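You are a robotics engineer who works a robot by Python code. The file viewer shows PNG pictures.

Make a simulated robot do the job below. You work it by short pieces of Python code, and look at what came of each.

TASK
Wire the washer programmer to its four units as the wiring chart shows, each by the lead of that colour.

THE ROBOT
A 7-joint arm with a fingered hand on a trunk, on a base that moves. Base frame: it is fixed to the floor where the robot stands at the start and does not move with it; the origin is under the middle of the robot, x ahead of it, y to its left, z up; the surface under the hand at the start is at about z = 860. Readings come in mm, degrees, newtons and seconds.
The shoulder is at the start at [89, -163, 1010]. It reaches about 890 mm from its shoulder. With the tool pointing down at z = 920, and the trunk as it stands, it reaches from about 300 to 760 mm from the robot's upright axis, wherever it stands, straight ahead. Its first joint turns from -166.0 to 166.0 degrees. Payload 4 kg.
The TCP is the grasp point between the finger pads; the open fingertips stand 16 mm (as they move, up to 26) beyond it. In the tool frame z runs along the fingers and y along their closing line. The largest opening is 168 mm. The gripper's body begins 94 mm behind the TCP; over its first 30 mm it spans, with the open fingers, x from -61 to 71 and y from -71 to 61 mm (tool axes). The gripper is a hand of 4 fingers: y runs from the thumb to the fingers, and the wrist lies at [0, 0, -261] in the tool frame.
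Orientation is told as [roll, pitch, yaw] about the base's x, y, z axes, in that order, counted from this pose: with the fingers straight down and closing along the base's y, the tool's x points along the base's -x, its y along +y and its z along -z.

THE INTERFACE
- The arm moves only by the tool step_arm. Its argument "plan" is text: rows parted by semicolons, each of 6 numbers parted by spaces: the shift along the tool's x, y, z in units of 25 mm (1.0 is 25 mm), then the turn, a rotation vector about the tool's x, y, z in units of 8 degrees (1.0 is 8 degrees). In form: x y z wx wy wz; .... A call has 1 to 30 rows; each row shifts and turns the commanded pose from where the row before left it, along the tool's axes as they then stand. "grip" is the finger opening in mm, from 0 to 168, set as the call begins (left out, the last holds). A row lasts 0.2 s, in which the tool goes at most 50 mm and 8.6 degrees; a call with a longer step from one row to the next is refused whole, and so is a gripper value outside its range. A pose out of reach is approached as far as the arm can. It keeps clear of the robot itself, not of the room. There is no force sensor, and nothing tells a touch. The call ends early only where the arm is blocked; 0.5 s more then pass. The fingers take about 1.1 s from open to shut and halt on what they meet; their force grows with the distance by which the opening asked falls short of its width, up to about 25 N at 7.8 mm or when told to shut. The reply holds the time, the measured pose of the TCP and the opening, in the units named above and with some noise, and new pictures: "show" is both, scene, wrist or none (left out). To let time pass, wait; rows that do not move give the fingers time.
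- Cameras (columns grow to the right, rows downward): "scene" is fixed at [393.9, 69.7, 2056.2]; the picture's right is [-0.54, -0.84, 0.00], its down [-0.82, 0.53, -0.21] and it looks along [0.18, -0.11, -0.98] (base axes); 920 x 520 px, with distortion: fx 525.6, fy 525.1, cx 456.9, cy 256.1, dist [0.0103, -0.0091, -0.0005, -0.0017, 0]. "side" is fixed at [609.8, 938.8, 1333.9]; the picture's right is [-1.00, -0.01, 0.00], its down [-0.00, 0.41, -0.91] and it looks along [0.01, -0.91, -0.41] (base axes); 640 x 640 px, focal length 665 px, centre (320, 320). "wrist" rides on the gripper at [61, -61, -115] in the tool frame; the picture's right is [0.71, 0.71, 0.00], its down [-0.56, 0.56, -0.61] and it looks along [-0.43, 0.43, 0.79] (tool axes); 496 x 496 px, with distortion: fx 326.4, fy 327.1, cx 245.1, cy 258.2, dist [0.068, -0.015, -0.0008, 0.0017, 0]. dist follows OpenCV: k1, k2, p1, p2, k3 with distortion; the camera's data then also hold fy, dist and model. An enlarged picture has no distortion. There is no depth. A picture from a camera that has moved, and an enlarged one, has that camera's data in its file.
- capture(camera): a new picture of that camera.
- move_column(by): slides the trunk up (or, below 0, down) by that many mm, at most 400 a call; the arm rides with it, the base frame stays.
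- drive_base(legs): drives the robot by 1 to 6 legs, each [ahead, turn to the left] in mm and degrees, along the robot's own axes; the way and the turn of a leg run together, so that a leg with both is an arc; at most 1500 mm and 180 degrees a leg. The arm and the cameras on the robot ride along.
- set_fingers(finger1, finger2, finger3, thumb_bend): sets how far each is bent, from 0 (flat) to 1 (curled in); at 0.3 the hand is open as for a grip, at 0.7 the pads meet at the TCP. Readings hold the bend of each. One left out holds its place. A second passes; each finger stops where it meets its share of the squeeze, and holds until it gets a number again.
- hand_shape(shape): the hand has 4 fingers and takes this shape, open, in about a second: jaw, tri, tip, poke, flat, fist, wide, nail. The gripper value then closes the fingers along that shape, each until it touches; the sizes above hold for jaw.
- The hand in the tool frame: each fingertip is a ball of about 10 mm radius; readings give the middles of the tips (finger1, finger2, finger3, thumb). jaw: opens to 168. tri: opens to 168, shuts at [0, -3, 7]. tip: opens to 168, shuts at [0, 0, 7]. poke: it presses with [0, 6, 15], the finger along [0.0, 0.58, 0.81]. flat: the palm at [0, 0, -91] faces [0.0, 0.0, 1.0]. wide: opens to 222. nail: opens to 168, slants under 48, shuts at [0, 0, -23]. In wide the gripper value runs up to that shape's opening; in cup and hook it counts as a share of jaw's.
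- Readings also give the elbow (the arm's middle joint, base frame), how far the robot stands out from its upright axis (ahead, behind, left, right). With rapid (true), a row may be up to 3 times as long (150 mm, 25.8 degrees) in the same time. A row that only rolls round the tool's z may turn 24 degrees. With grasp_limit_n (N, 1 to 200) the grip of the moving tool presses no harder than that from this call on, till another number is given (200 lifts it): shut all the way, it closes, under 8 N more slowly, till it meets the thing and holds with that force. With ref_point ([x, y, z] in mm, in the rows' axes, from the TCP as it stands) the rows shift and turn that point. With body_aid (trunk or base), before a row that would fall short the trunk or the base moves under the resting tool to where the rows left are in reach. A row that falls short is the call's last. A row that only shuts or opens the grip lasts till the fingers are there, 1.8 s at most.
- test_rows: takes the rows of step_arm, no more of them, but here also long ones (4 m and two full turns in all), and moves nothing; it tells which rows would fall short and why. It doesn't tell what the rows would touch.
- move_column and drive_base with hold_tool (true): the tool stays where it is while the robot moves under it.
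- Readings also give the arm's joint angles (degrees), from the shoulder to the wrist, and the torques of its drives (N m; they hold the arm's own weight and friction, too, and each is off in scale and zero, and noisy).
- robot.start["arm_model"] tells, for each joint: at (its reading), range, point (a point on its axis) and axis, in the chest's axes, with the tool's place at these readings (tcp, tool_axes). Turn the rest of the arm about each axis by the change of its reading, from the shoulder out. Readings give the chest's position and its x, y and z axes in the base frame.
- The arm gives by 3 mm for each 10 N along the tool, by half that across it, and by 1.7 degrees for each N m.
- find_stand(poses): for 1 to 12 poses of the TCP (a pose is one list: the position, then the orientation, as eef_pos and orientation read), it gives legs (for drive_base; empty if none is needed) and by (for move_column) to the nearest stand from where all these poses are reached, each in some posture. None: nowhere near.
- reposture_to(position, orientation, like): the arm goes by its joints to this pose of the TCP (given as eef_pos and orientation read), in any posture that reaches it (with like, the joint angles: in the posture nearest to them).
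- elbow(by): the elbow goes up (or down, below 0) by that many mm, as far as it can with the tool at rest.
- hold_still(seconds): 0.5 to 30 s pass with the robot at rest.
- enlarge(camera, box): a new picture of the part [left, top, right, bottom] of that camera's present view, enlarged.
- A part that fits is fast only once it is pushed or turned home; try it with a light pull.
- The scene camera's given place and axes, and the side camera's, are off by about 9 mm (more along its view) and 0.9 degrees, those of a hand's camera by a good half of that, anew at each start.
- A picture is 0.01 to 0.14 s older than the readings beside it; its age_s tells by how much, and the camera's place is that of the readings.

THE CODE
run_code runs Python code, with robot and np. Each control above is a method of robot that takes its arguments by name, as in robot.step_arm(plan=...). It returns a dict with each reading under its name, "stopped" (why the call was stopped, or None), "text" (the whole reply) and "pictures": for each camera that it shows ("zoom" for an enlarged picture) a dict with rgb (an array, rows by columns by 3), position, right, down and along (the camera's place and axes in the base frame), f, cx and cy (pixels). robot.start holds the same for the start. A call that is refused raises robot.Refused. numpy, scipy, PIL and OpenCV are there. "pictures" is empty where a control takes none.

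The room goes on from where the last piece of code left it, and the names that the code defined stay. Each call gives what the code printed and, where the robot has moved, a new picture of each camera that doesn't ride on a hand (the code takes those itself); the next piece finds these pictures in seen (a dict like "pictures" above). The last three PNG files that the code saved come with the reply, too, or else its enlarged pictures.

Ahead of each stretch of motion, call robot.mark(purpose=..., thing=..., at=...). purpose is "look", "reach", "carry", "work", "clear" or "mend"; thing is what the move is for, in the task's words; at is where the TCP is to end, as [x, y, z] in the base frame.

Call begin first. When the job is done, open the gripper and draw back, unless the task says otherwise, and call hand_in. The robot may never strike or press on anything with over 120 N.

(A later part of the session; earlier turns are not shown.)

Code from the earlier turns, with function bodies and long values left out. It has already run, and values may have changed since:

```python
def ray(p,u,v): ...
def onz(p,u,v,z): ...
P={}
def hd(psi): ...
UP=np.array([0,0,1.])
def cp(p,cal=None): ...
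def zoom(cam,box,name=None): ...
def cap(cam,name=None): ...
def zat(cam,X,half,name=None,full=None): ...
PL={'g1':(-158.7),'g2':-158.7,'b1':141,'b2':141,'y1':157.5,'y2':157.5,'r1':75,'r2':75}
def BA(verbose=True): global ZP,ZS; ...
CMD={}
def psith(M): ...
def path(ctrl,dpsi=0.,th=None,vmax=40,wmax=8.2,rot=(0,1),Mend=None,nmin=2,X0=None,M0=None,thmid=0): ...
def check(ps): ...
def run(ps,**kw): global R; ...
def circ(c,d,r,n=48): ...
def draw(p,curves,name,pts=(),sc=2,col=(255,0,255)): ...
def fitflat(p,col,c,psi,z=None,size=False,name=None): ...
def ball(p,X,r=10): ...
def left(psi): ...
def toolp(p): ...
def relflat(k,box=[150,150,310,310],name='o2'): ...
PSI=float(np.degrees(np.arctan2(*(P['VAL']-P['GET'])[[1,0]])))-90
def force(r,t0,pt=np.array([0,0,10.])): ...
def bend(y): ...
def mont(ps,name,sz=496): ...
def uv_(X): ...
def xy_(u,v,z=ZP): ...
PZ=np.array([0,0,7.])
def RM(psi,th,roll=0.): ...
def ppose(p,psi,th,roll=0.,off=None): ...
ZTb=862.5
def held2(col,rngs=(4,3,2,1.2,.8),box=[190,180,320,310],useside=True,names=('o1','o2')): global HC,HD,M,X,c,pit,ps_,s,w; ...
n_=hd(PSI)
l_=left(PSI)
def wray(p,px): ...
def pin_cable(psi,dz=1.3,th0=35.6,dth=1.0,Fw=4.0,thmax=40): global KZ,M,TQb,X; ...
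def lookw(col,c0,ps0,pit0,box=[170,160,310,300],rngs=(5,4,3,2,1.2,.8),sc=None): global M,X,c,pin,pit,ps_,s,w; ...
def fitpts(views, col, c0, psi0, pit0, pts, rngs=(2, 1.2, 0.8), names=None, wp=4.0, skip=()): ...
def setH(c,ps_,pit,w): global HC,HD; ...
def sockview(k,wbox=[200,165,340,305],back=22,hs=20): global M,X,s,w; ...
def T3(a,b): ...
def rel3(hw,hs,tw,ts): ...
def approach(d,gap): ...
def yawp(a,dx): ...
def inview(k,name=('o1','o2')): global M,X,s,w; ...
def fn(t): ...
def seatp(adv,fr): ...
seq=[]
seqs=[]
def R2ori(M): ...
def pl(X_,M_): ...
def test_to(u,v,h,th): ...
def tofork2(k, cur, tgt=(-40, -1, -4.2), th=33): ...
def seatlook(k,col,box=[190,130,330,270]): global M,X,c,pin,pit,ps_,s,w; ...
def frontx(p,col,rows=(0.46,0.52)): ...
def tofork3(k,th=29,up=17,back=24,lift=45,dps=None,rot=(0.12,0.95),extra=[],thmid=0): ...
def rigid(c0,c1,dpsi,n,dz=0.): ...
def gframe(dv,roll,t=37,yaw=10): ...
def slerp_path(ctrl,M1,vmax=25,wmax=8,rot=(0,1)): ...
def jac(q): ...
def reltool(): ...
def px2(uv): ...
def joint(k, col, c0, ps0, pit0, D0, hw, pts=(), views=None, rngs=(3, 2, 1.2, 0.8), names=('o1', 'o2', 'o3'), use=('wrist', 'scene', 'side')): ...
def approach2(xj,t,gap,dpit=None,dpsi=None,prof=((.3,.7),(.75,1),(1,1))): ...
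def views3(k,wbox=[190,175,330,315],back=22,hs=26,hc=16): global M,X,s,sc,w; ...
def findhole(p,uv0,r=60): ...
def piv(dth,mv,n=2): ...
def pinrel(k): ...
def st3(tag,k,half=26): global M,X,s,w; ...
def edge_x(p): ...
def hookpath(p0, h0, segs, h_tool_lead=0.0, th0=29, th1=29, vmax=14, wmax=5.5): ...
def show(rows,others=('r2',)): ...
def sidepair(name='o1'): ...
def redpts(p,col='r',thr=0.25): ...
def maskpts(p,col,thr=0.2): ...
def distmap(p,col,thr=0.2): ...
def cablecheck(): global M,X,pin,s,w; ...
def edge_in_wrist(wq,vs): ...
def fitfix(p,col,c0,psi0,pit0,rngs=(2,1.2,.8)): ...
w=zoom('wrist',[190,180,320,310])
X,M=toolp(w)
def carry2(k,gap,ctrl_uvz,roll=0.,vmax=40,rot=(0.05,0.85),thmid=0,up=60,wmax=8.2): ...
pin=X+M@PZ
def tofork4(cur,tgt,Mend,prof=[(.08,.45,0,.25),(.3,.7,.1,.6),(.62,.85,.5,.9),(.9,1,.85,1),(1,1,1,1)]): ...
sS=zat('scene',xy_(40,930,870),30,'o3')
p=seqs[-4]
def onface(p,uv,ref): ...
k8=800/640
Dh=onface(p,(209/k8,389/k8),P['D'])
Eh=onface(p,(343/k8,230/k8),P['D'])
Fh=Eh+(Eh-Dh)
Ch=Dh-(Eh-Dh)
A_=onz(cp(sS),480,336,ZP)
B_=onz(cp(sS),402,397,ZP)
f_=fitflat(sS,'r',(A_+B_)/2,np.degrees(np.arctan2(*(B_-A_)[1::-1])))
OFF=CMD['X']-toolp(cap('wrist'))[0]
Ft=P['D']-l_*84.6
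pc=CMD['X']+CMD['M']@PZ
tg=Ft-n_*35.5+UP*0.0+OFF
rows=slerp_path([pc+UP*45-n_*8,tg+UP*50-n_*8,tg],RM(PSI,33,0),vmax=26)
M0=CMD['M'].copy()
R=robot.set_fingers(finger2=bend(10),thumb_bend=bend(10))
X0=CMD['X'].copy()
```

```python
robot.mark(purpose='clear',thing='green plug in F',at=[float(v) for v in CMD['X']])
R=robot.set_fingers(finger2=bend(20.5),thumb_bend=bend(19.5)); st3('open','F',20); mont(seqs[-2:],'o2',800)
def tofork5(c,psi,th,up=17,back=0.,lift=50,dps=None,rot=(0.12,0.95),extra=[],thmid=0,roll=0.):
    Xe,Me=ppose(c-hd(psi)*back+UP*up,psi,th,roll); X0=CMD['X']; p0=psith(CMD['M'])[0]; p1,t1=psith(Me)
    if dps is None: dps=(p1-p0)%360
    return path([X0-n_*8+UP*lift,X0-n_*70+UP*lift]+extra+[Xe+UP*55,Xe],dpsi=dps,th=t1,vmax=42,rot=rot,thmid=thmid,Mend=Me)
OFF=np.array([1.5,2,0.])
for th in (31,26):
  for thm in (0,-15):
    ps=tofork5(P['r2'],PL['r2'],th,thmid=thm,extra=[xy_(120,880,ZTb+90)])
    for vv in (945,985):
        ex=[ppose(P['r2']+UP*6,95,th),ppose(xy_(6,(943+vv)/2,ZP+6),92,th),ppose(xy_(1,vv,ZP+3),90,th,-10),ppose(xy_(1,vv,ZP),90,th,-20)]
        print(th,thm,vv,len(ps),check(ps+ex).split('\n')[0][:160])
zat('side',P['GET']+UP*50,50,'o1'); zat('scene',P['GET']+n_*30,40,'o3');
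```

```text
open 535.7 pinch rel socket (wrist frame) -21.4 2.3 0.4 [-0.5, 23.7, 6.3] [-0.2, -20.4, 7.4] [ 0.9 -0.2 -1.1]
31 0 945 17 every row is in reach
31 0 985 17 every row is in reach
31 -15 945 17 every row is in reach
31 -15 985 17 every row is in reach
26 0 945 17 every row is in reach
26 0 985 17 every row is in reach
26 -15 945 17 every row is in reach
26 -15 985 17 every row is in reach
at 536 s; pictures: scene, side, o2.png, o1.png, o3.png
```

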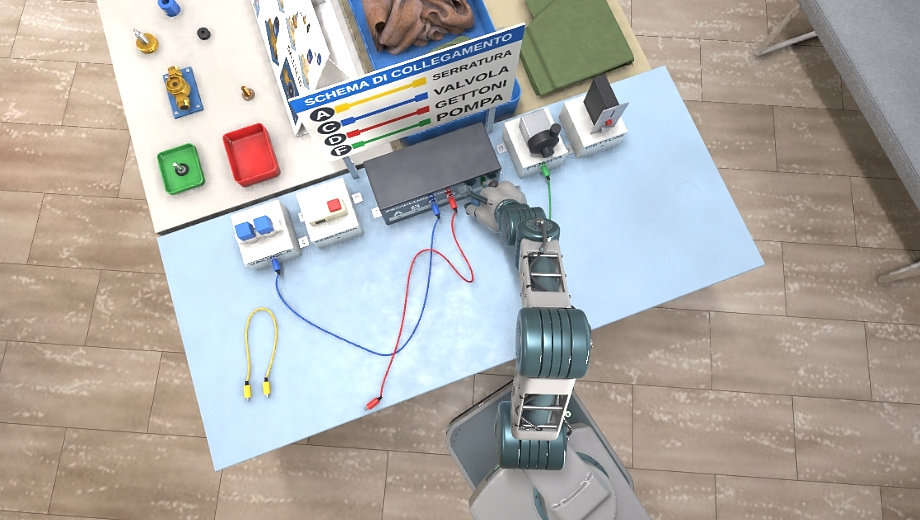

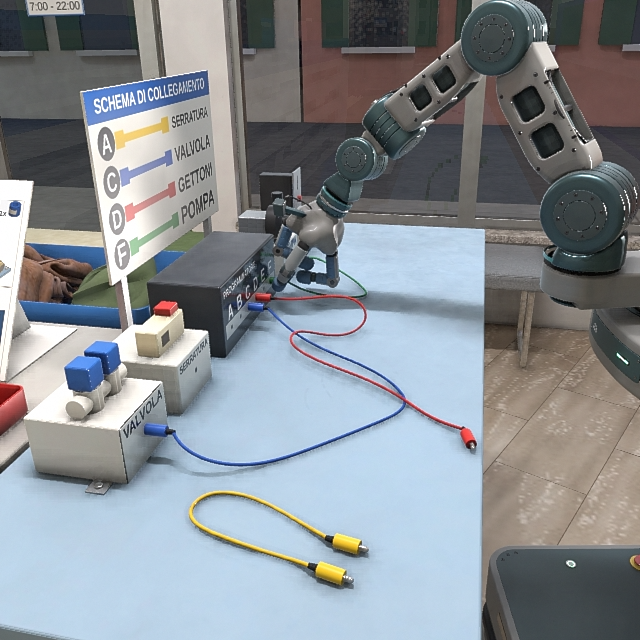

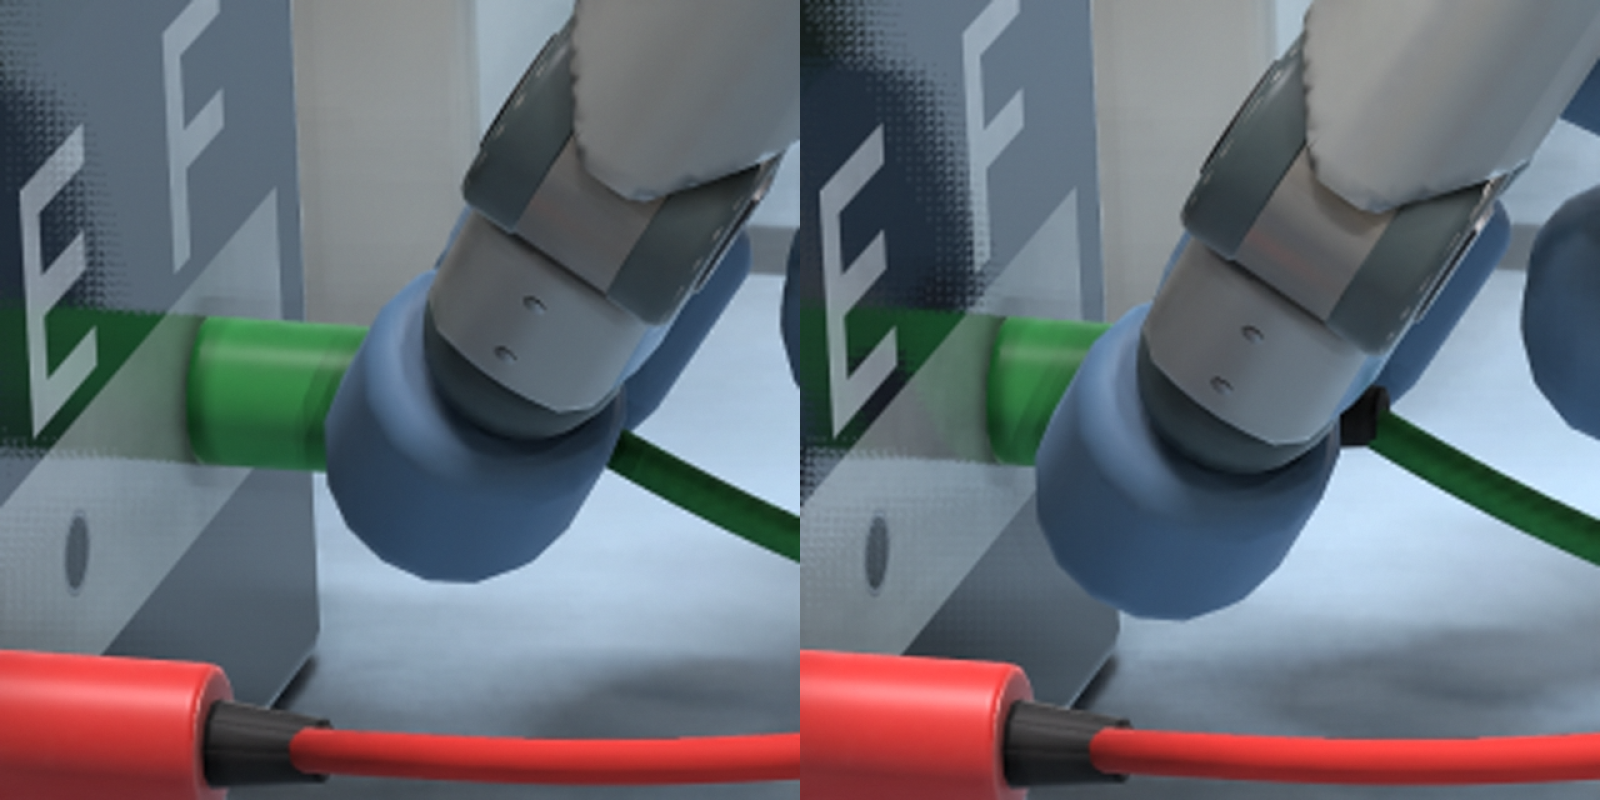

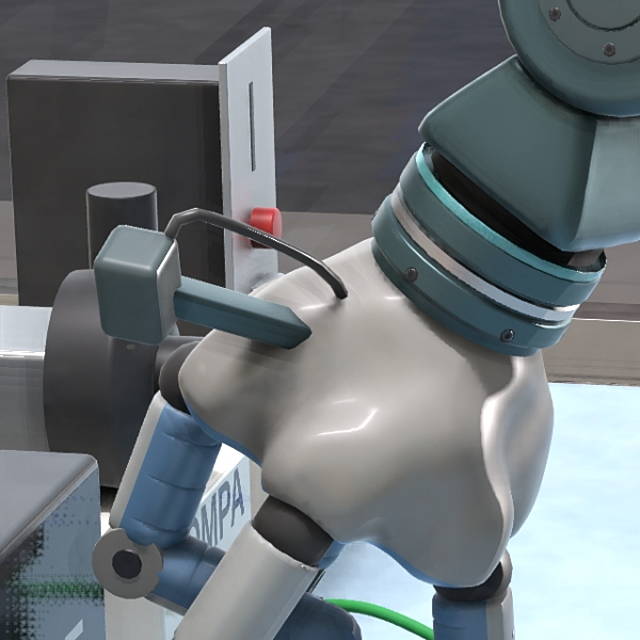

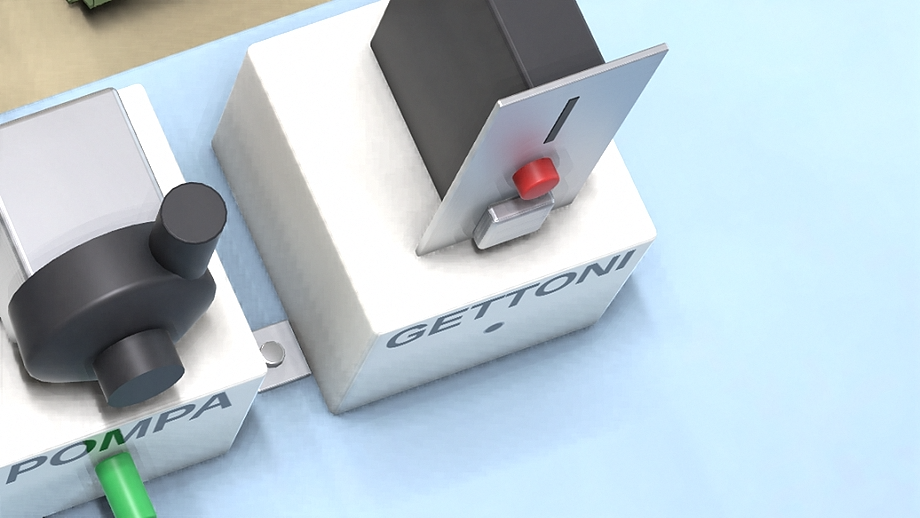

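```python
ps=tofork5(P['r2'],PL['r2'],31,up=19,extra=[xy_(120,880,ZTb+90)]); print(check(ps)[:30])
robot.mark(purpose='reach',thing='red lead, second plug',at=[float(v) for v in ps[-1][0]])
run(ps,grasp_limit_n=15)
a,d=relflat('r2',box=[170,170,340,340]); print(R['fingertips'][1::2],uv_(a[0])); OFF=CMD['X']-toolp(cap('wrist'))[0]; print(OFF)
wq=zoom('wrist',[150,110,400,360]); print(edge_in_wrist(wq,[950,960,970,980])); s=zat('side',P['r2']+UP*5,36,'o1')
```

```text
every row is in reach
fingerti
t 539.8 pos [441.4, 253.7, 892.8] err [-4.11, -0.15, -1.47] [0.23, -0.32, 0.27] q [-52.8, 64.7, 15.9, 134.1, -36.7, 33.9, 2.5] stopped None
r2 [441.8  256.16 869.27] 94.7 (70, 0.06362631578466738) pinch rel: along -0.3 left 0.4 up 19.7 psi tool 95.4 tcp [441.78 252.18 894.98]
[[0.5, 21.7, 7.1], [-0.2, -19.5, 6.6]] [ 15.57 943.34]
[ 3.73  1.68 -0.71]
[np.float64(-5.8), np.float64(-3.45), np.float64(-4.0), np.float64(-4.5)]
at 540 s; pictures: scene, side, o2.png, o1.png
```

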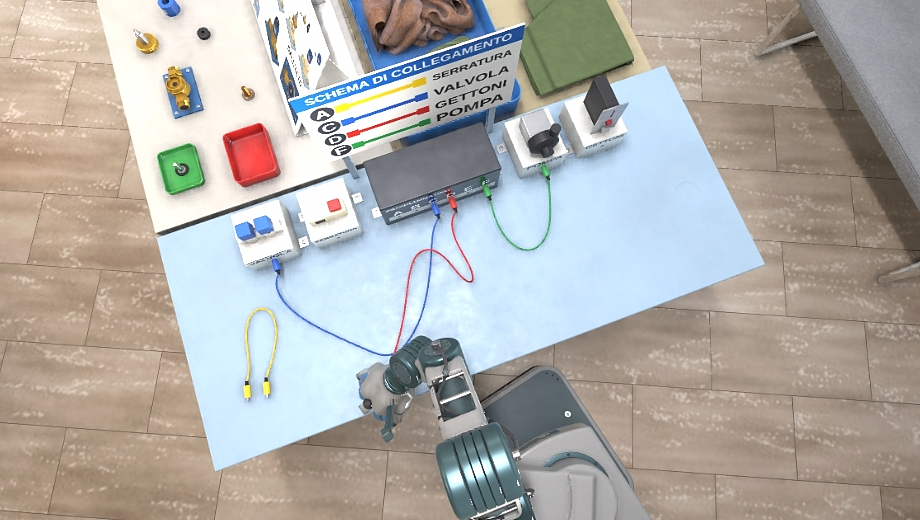

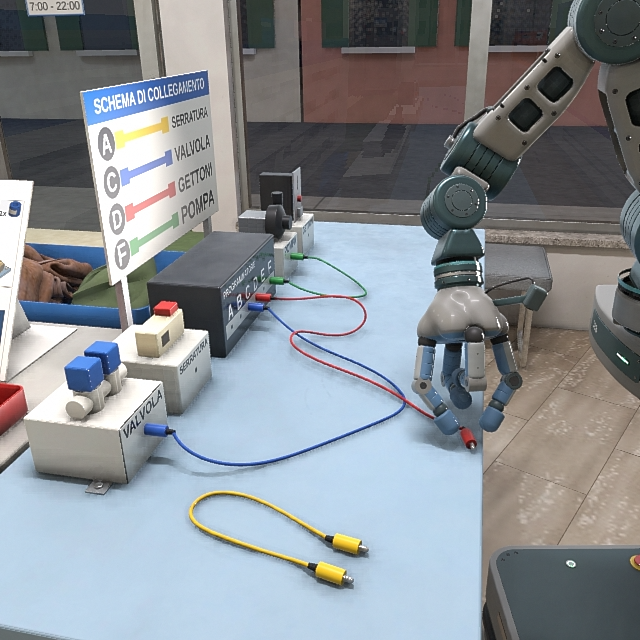

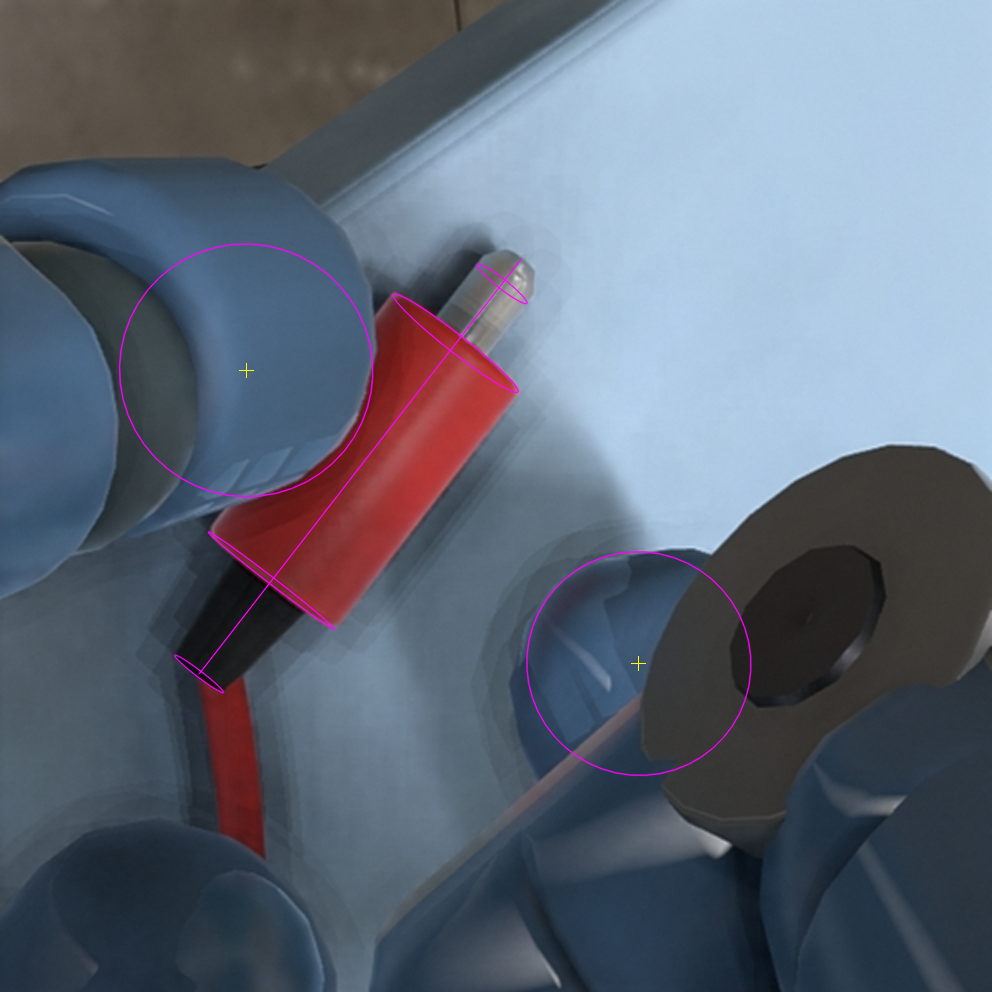

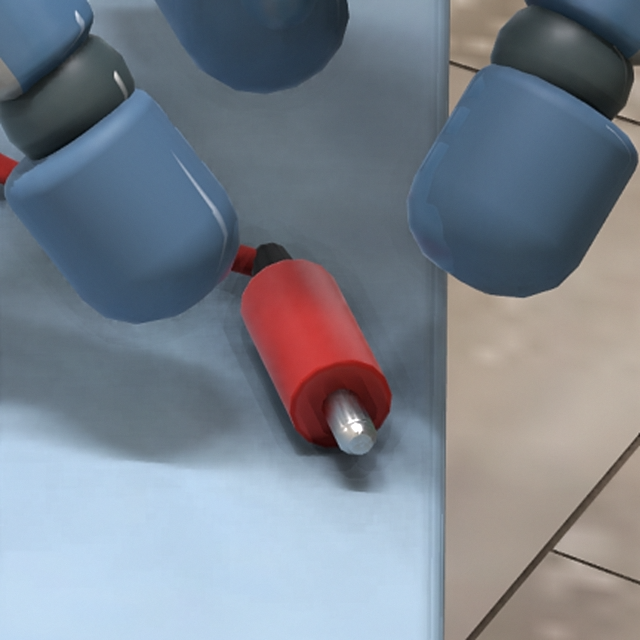

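```python
p0=a[0]+hd(a[1])*1.0+left(a[1])*0.4; p0[2]=ZP+6.2
rows=[ppose(p0+UP*z_,a[1],31) for z_ in (9,3,0)]
run(rows); TQb=np.array(R['joint torques'])
R=robot.set_fingers(finger2=bend(13.6),thumb_bend=bend(14.4))
def xsec(k='r2',dz=0):
    global w,s,X,M,pin,a,d
    a,d=relflat(k,box=[170,170,340,340]); P[k]=a[0]; PL[k]=a[1]; w=cap('wrist'); X,M=toolp(w); pin=X+M@PZ
    s=zat('side',a[0]+UP*5,30); draw(s,[ball(s,X+M@np.array(t),12.25) for t in R['fingertips'][1::2]]+[circ(a[0],hd(a[1]),6.75)],'o1')
    print('plug uv',uv_(a[0]),R['fingertips'][1::2],force(R,TQb),'OFF',CMD['X']-X)
xsec()
```

```text
t 540.8 pos [443.0, 255.0, 881.1] err [-2.35, -0.2, 0.34] [0.22, -0.24, 0.1] q [-52.8, 64.4, 18.4, 134.3, -35.7, 31.3, 1.4] stopped None
r2 [440.64 256.62 869.27] 95.3 (67, 0.07784645598896697) pinch rel: along 0.6 left -1.8 up 5.6 psi tool 94.8 tcp [442.62 253.76 880.82]
plug uv [ 14.34 943.54] [[0.7, 14.4, 7.5], [0.0, -15.2, 6.8]] [ 0.2  0.1 -0.9] OFF [ 2.73  1.44 -0.06]
at 542 s; pictures: scene, side, o2.png, o1.png
```

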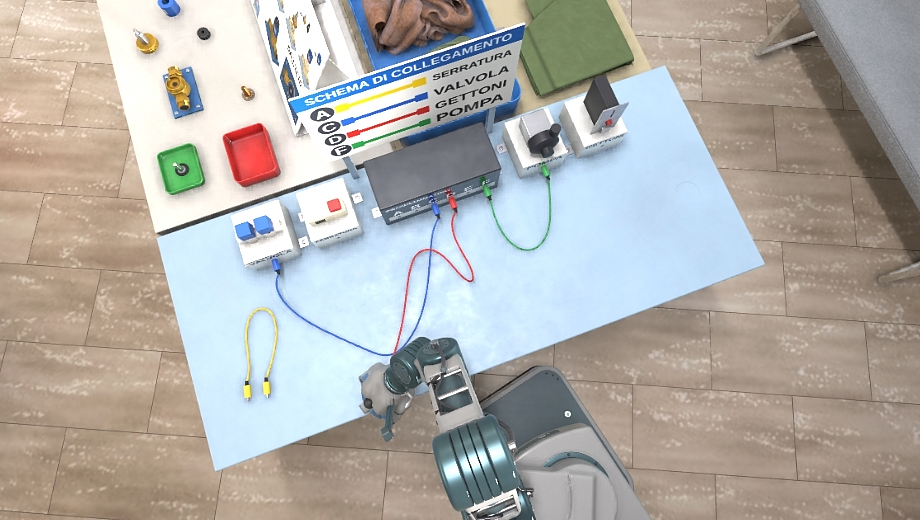

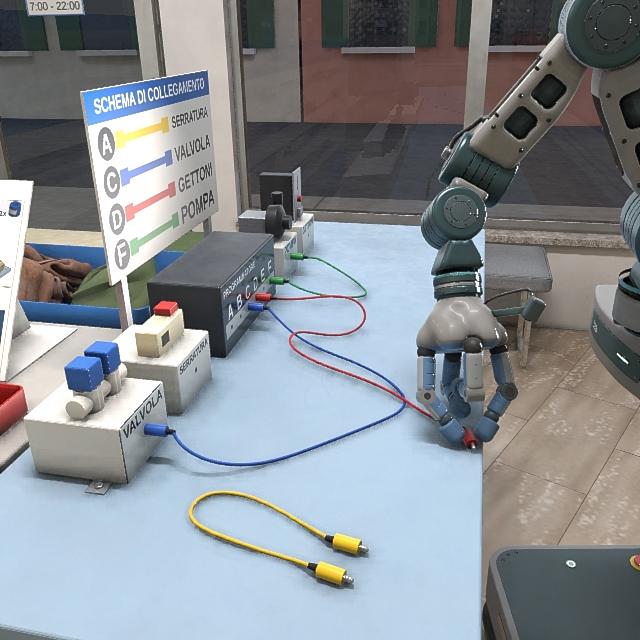

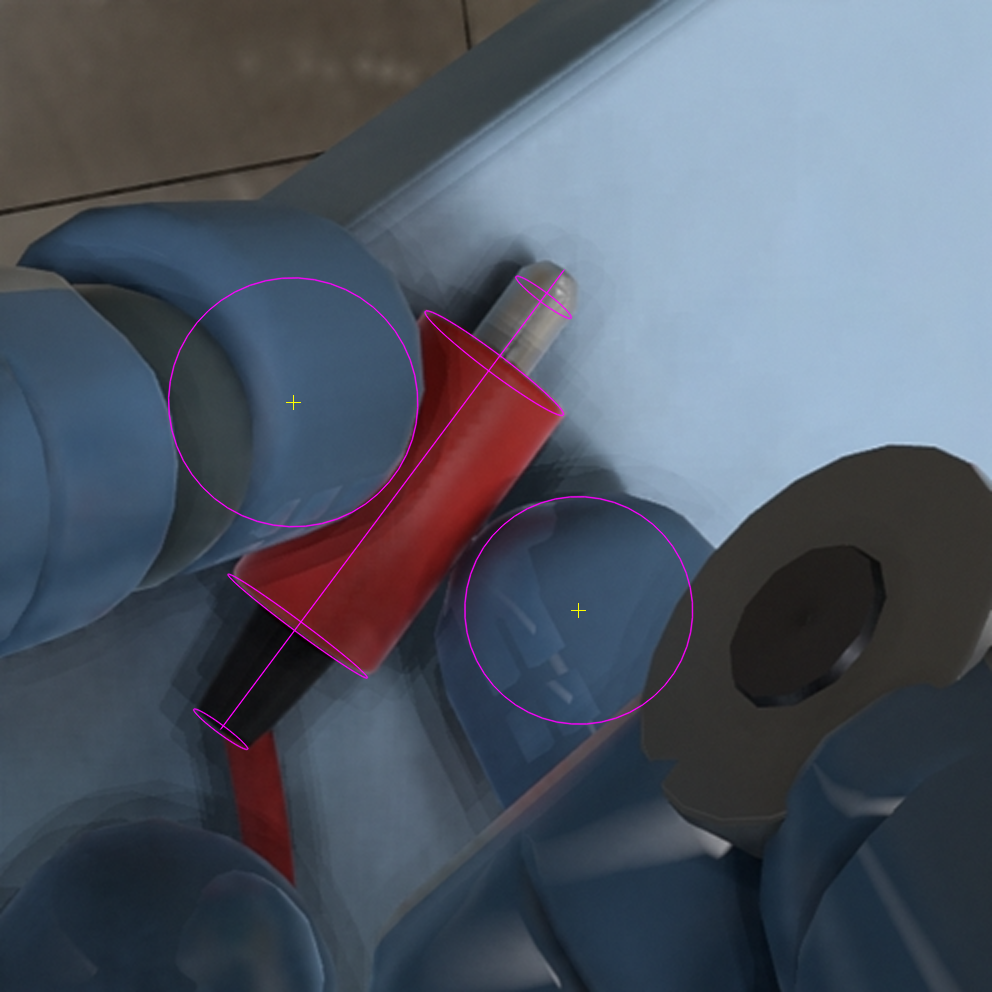

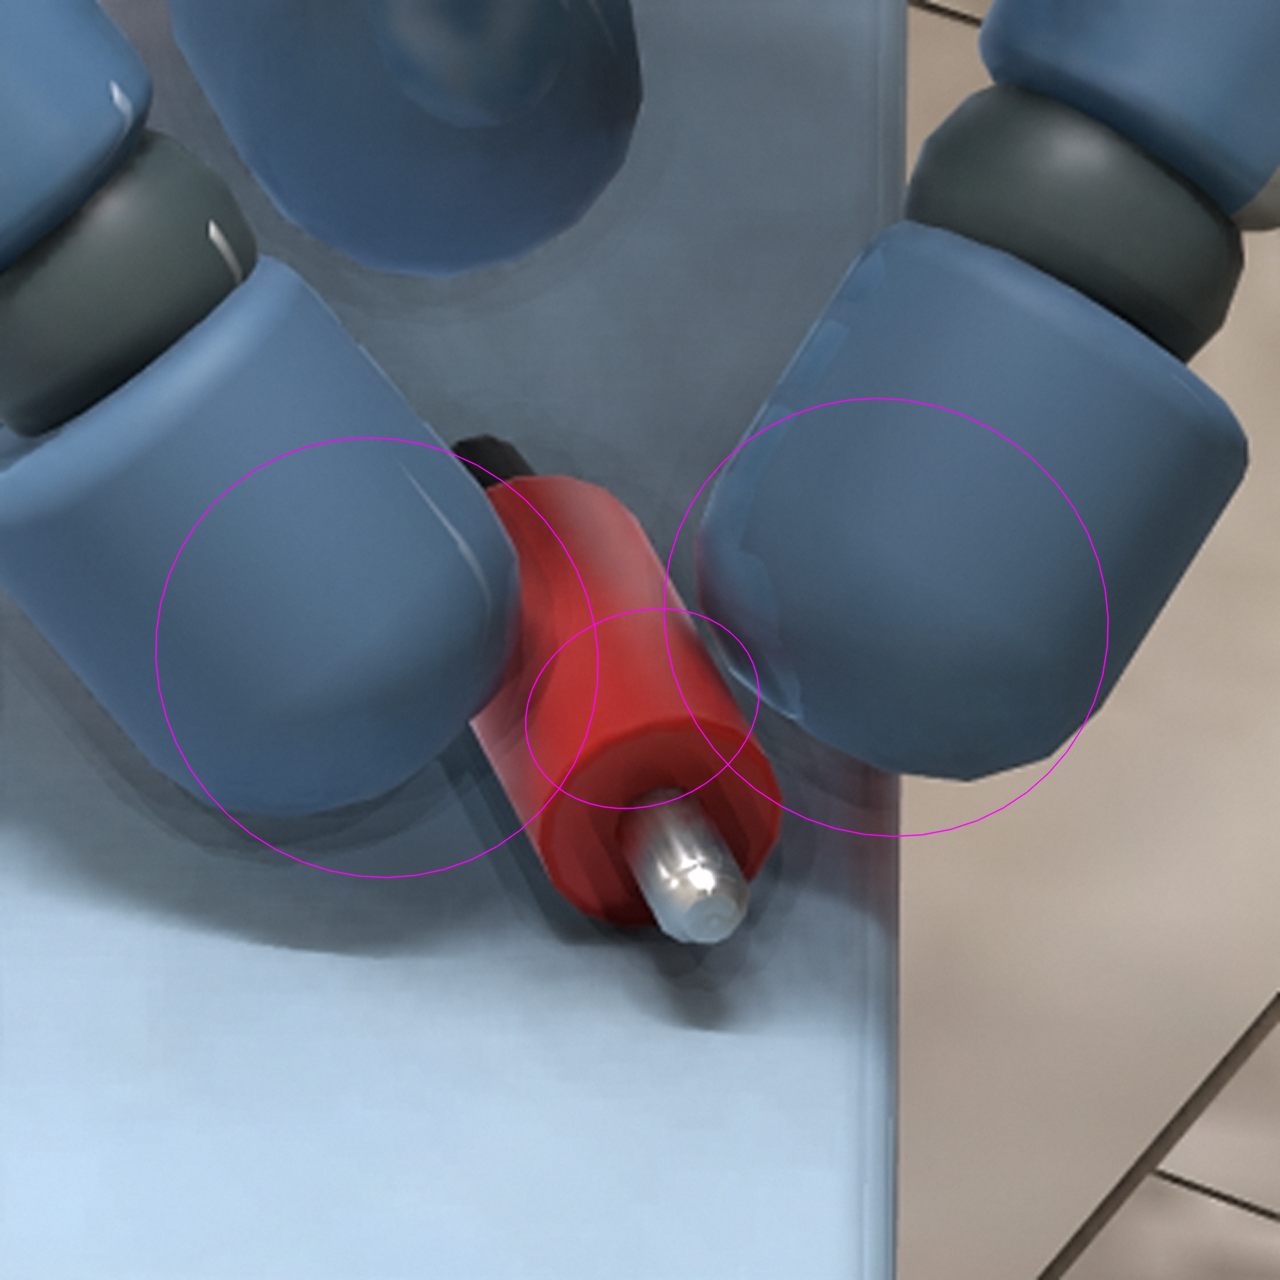

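```python
T2=np.array([0.4,14.4,7.3]); F20=CMD['X']+CMD['M']@T2; ps0=psith(CMD['M'])[0]
def rollrow(du,rho,psi,dz=0.):
    Mi=RM(psi,31,-rho); return (F20-n_*du+UP*dz-Mi@T2,Mi)
rows=[rollrow(2.5,0,94.3),rollrow(6,1.5,93.3),rollrow(9.2,4.5,92),rollrow(11.5,9,91)]; print(check(rows+[rollrow(14,21,90)])[:30])
robot.mark(purpose='work',thing='slide red plug to the table edge',at=[float(v) for v in rollrow(14,21,90)[0]])
run(rows); P['r2']=P['r2']-n_*11; PL['r2']=93; xsec()
print([(uv_(X+M@np.array(t)).round(1),round((X+M@np.array(t))[2]-ZTb,1)) for t in R['fingertips'][1::2]])
```

```text
every row is in reach
fingerti
t 543.3 pos [429.9, 257.7, 879.1] err [-3.14, -0.89, 0.66] [0.34, -0.16, 0.41] q [-63.9, 80.3, 15.7, 141.0, -35.2, 21.1, -6.6] stopped None
r2 [431.74 257.71 869.27] 101.2 (67, 0.08671145835111586) pinch rel: along 1.7 left -1.1 up 4.1 psi tool 91.3 tcp [431.59 255.95 879.23]
plug uv [  5.41 942.68] [[0.7, 14.4, 7.5], [0.0, -15.2, 6.8]] [-0.3 -1.1  2.2] OFF [ 1.44  2.64 -0.8 ]
[(array([ 19.3, 948.9]), np.float64(13.1)), (array([ -8.9, 941. ]), np.float64(8.6))]
at 543 s; pictures: scene, side, o2.png, o1.png
```

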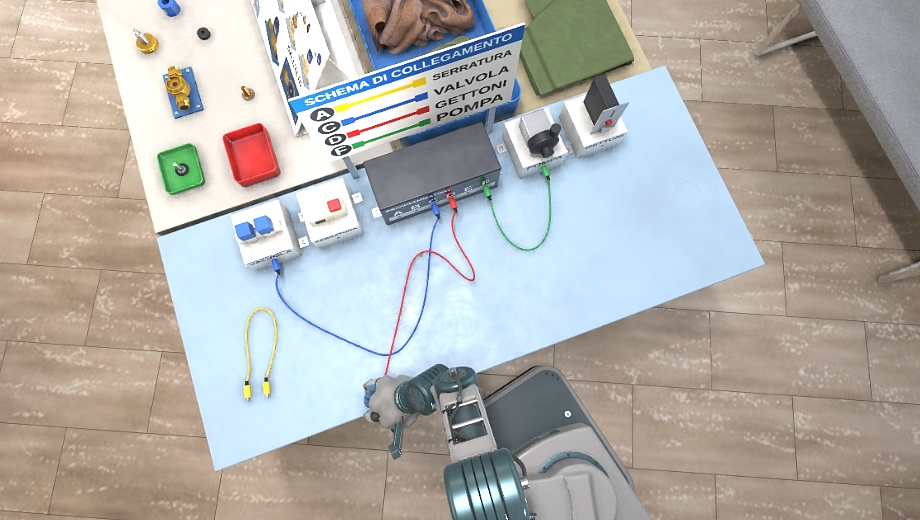

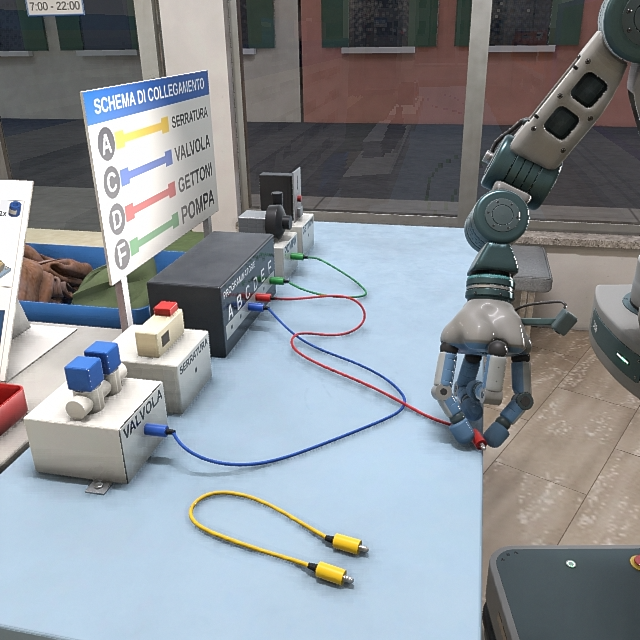

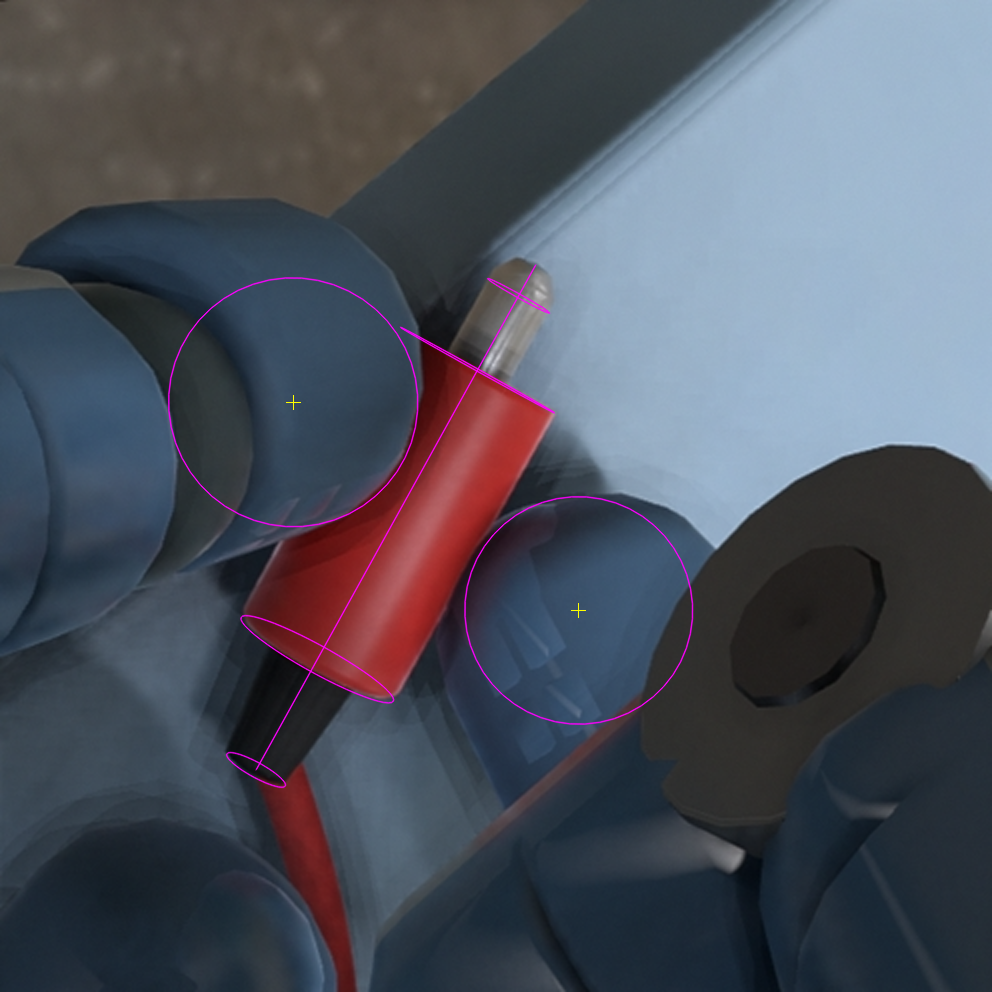

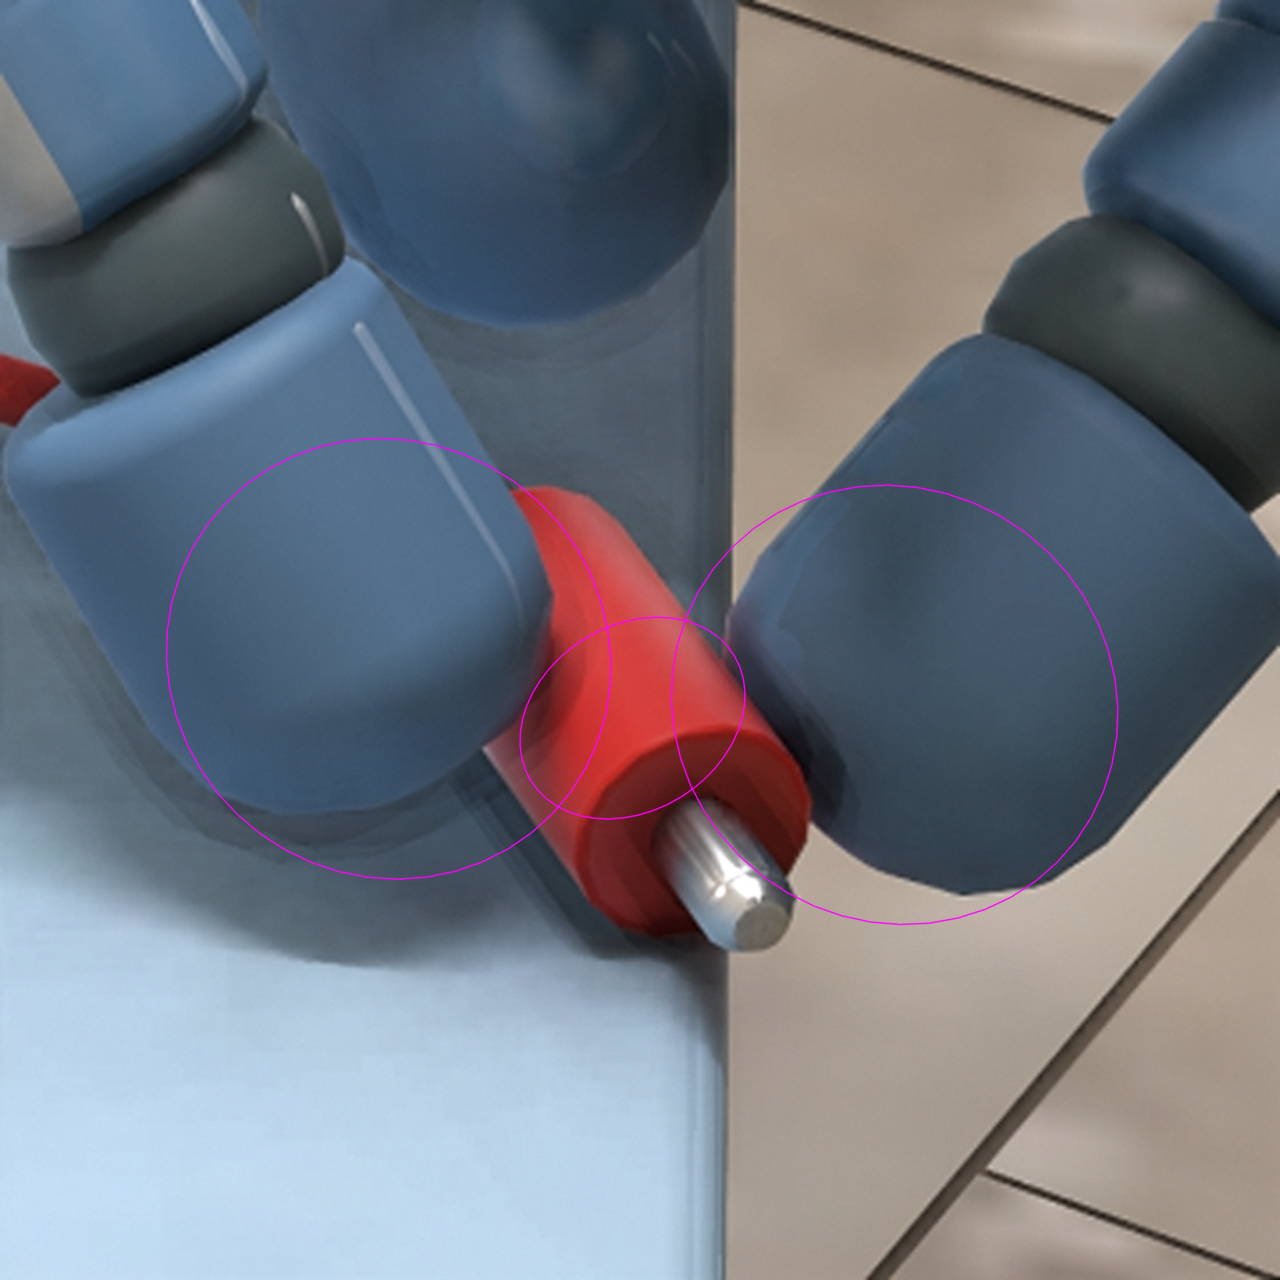

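```python
rows=[rollrow(13.3,13,91.5,-.2),rollrow(14.5,18,92,-.5),rollrow(14.8,22,92,-.6)]; print(check(rows)[:30])
run(rows); P['r2']=P['r2']-n_*3; PL['r2']=98; xsec()
print([(uv_(X+M@np.array(t)).round(1),round((X+M@np.array(t))[2]-ZTb,1)) for t in R['fingertips'][1::2]])
```

```text
every row is in reach
fingerti
t 544.7 pos [427.0, 258.6, 874.1] err [-2.44, -0.42, -0.23] [0.21, -0.09, 0.24] q [-76.8, 98.1, 18.8, 144.0, -37.7, 8.7, -21.0] stopped None
r2 [427.06 258.58 869.27] 100.4 (77, 0.08259482789438913) pinch rel: along 1.8 left -1.5 up 0.5 psi tool 92.2 tcp [426.08 256.94 875.28]
plug uv [  0.65 942.52] [[0.7, 14.4, 7.5], [0.0, -15.2, 6.8]] [-1.  -2.   3.1] OFF [ 3.37  2.08 -0.95]
[(array([ 14., 949.]), np.float64(12.6)), (array([-12.4, 941.1]), np.float64(1.7))]
at 545 s; pictures: scene, side, o2.png, o1.png
```

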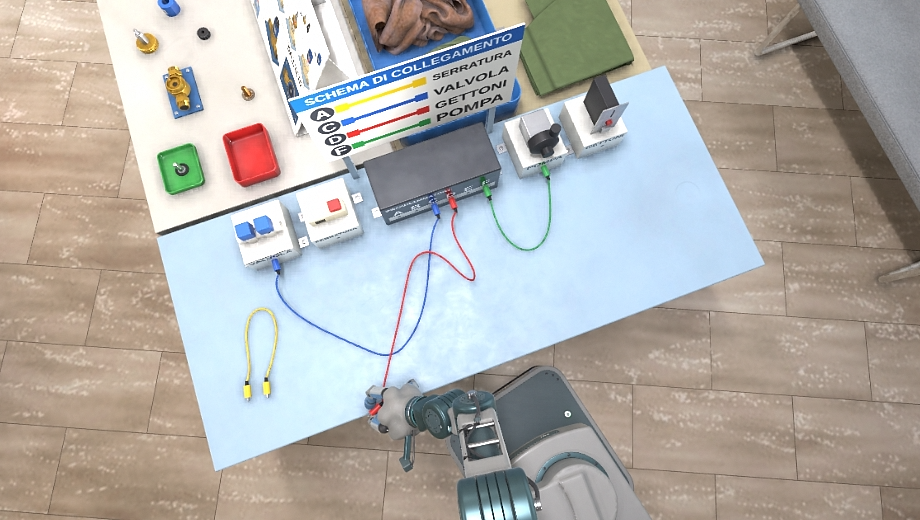

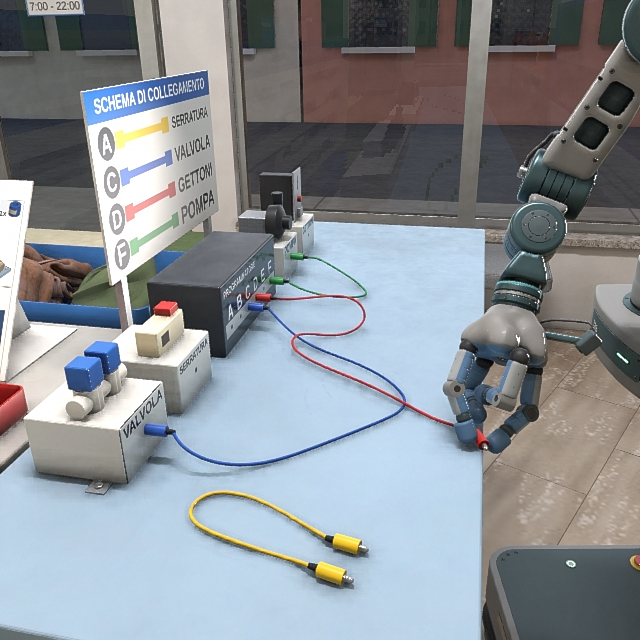

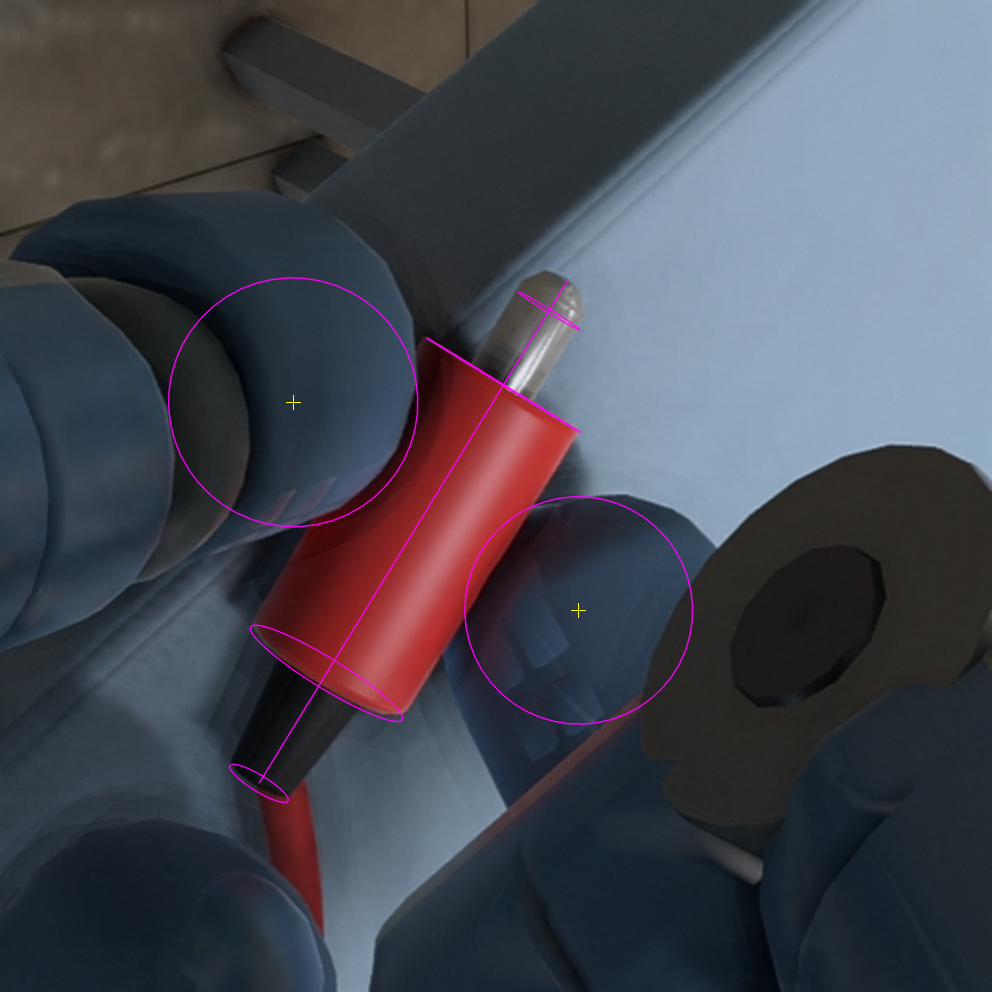

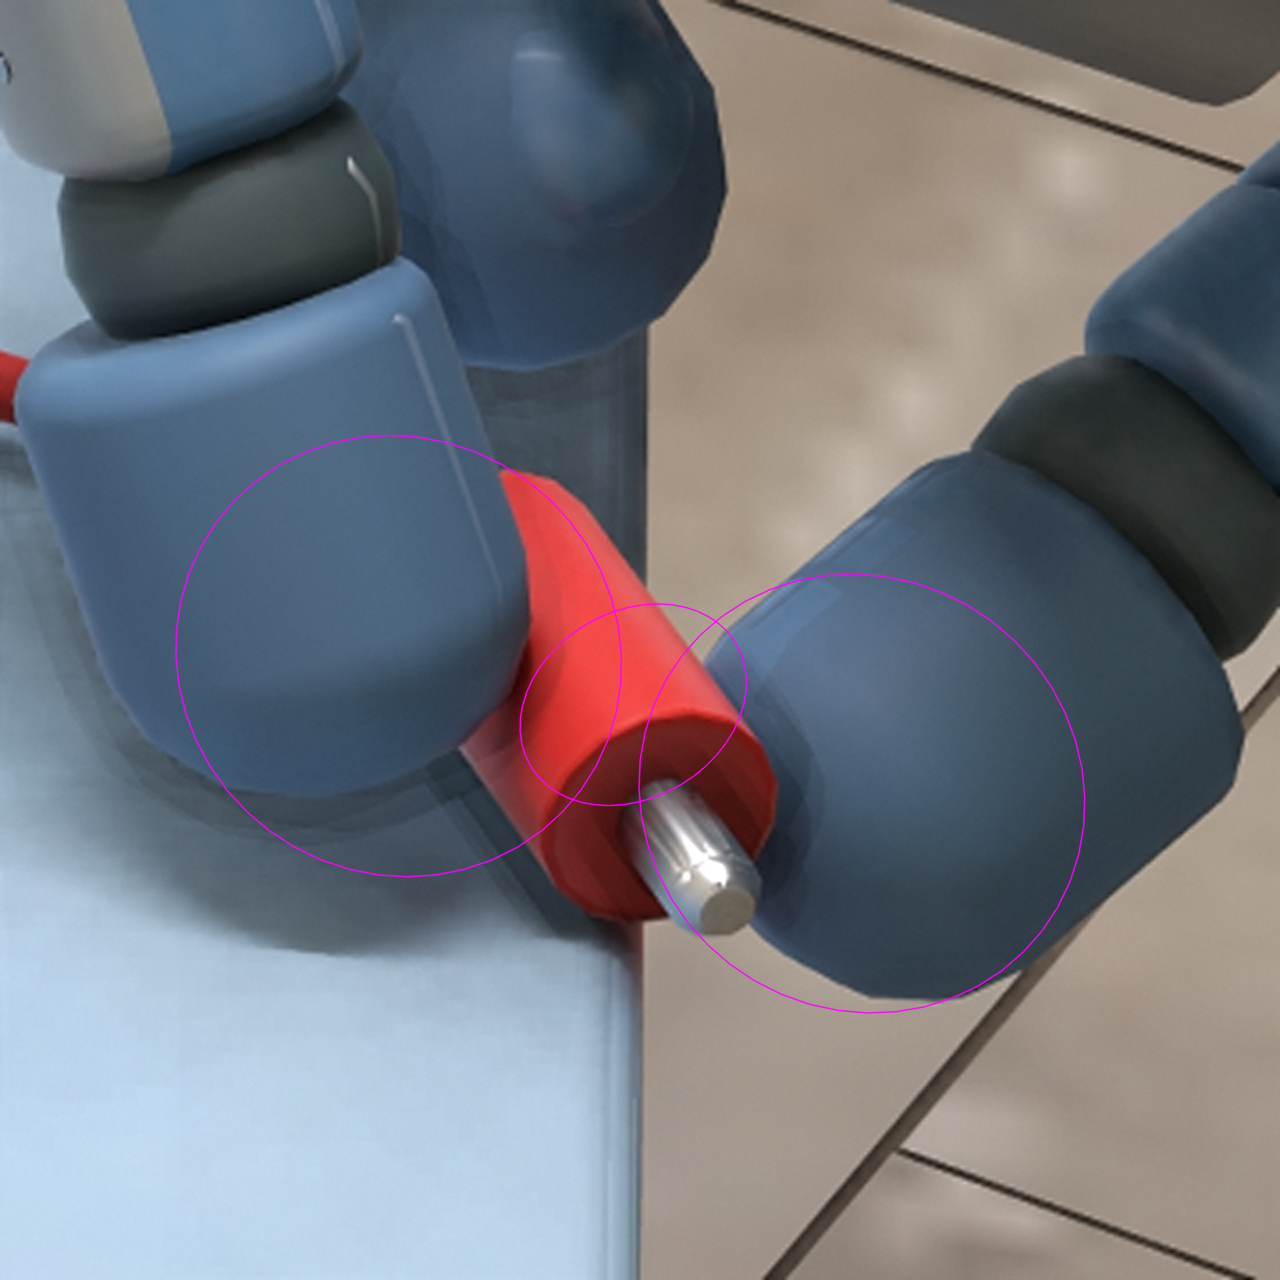

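```python
R=robot.set_fingers(finger2=0.72,thumb_bend=0.698); print(R['fingertips'][1::2])
w=zoom('wrist',[190,180,320,310]); setH(a[0],95,0,w); held2('r'); 
```

```text
[[0.3, 16.4, 8.6], [-0.5, -11.1, 8.3]]
HC [-1.74 -0.85  5.86] HD [ 0.86 -0.05  0.5 ] yaw rel 2.6 tilt rel 30.2
edges [('wrist', 'body', 73), ('wrist', 'boot', 24), ('side', 'body', 44), ('side', 'boot', 0)] med res 0.112 rp 6.38
HC [-0.8   1.43  5.94] HD [0.63 0.11 0.77] grip behind centre -2.5 depth -1.1 lat -0.9 yaw rel -6.5 tilt rel 50.6 c [428.98 259.5  870.52] psi 78.6 pit -15.2
at 546 s; pictures: scene, side, o1.png, o2.png
```

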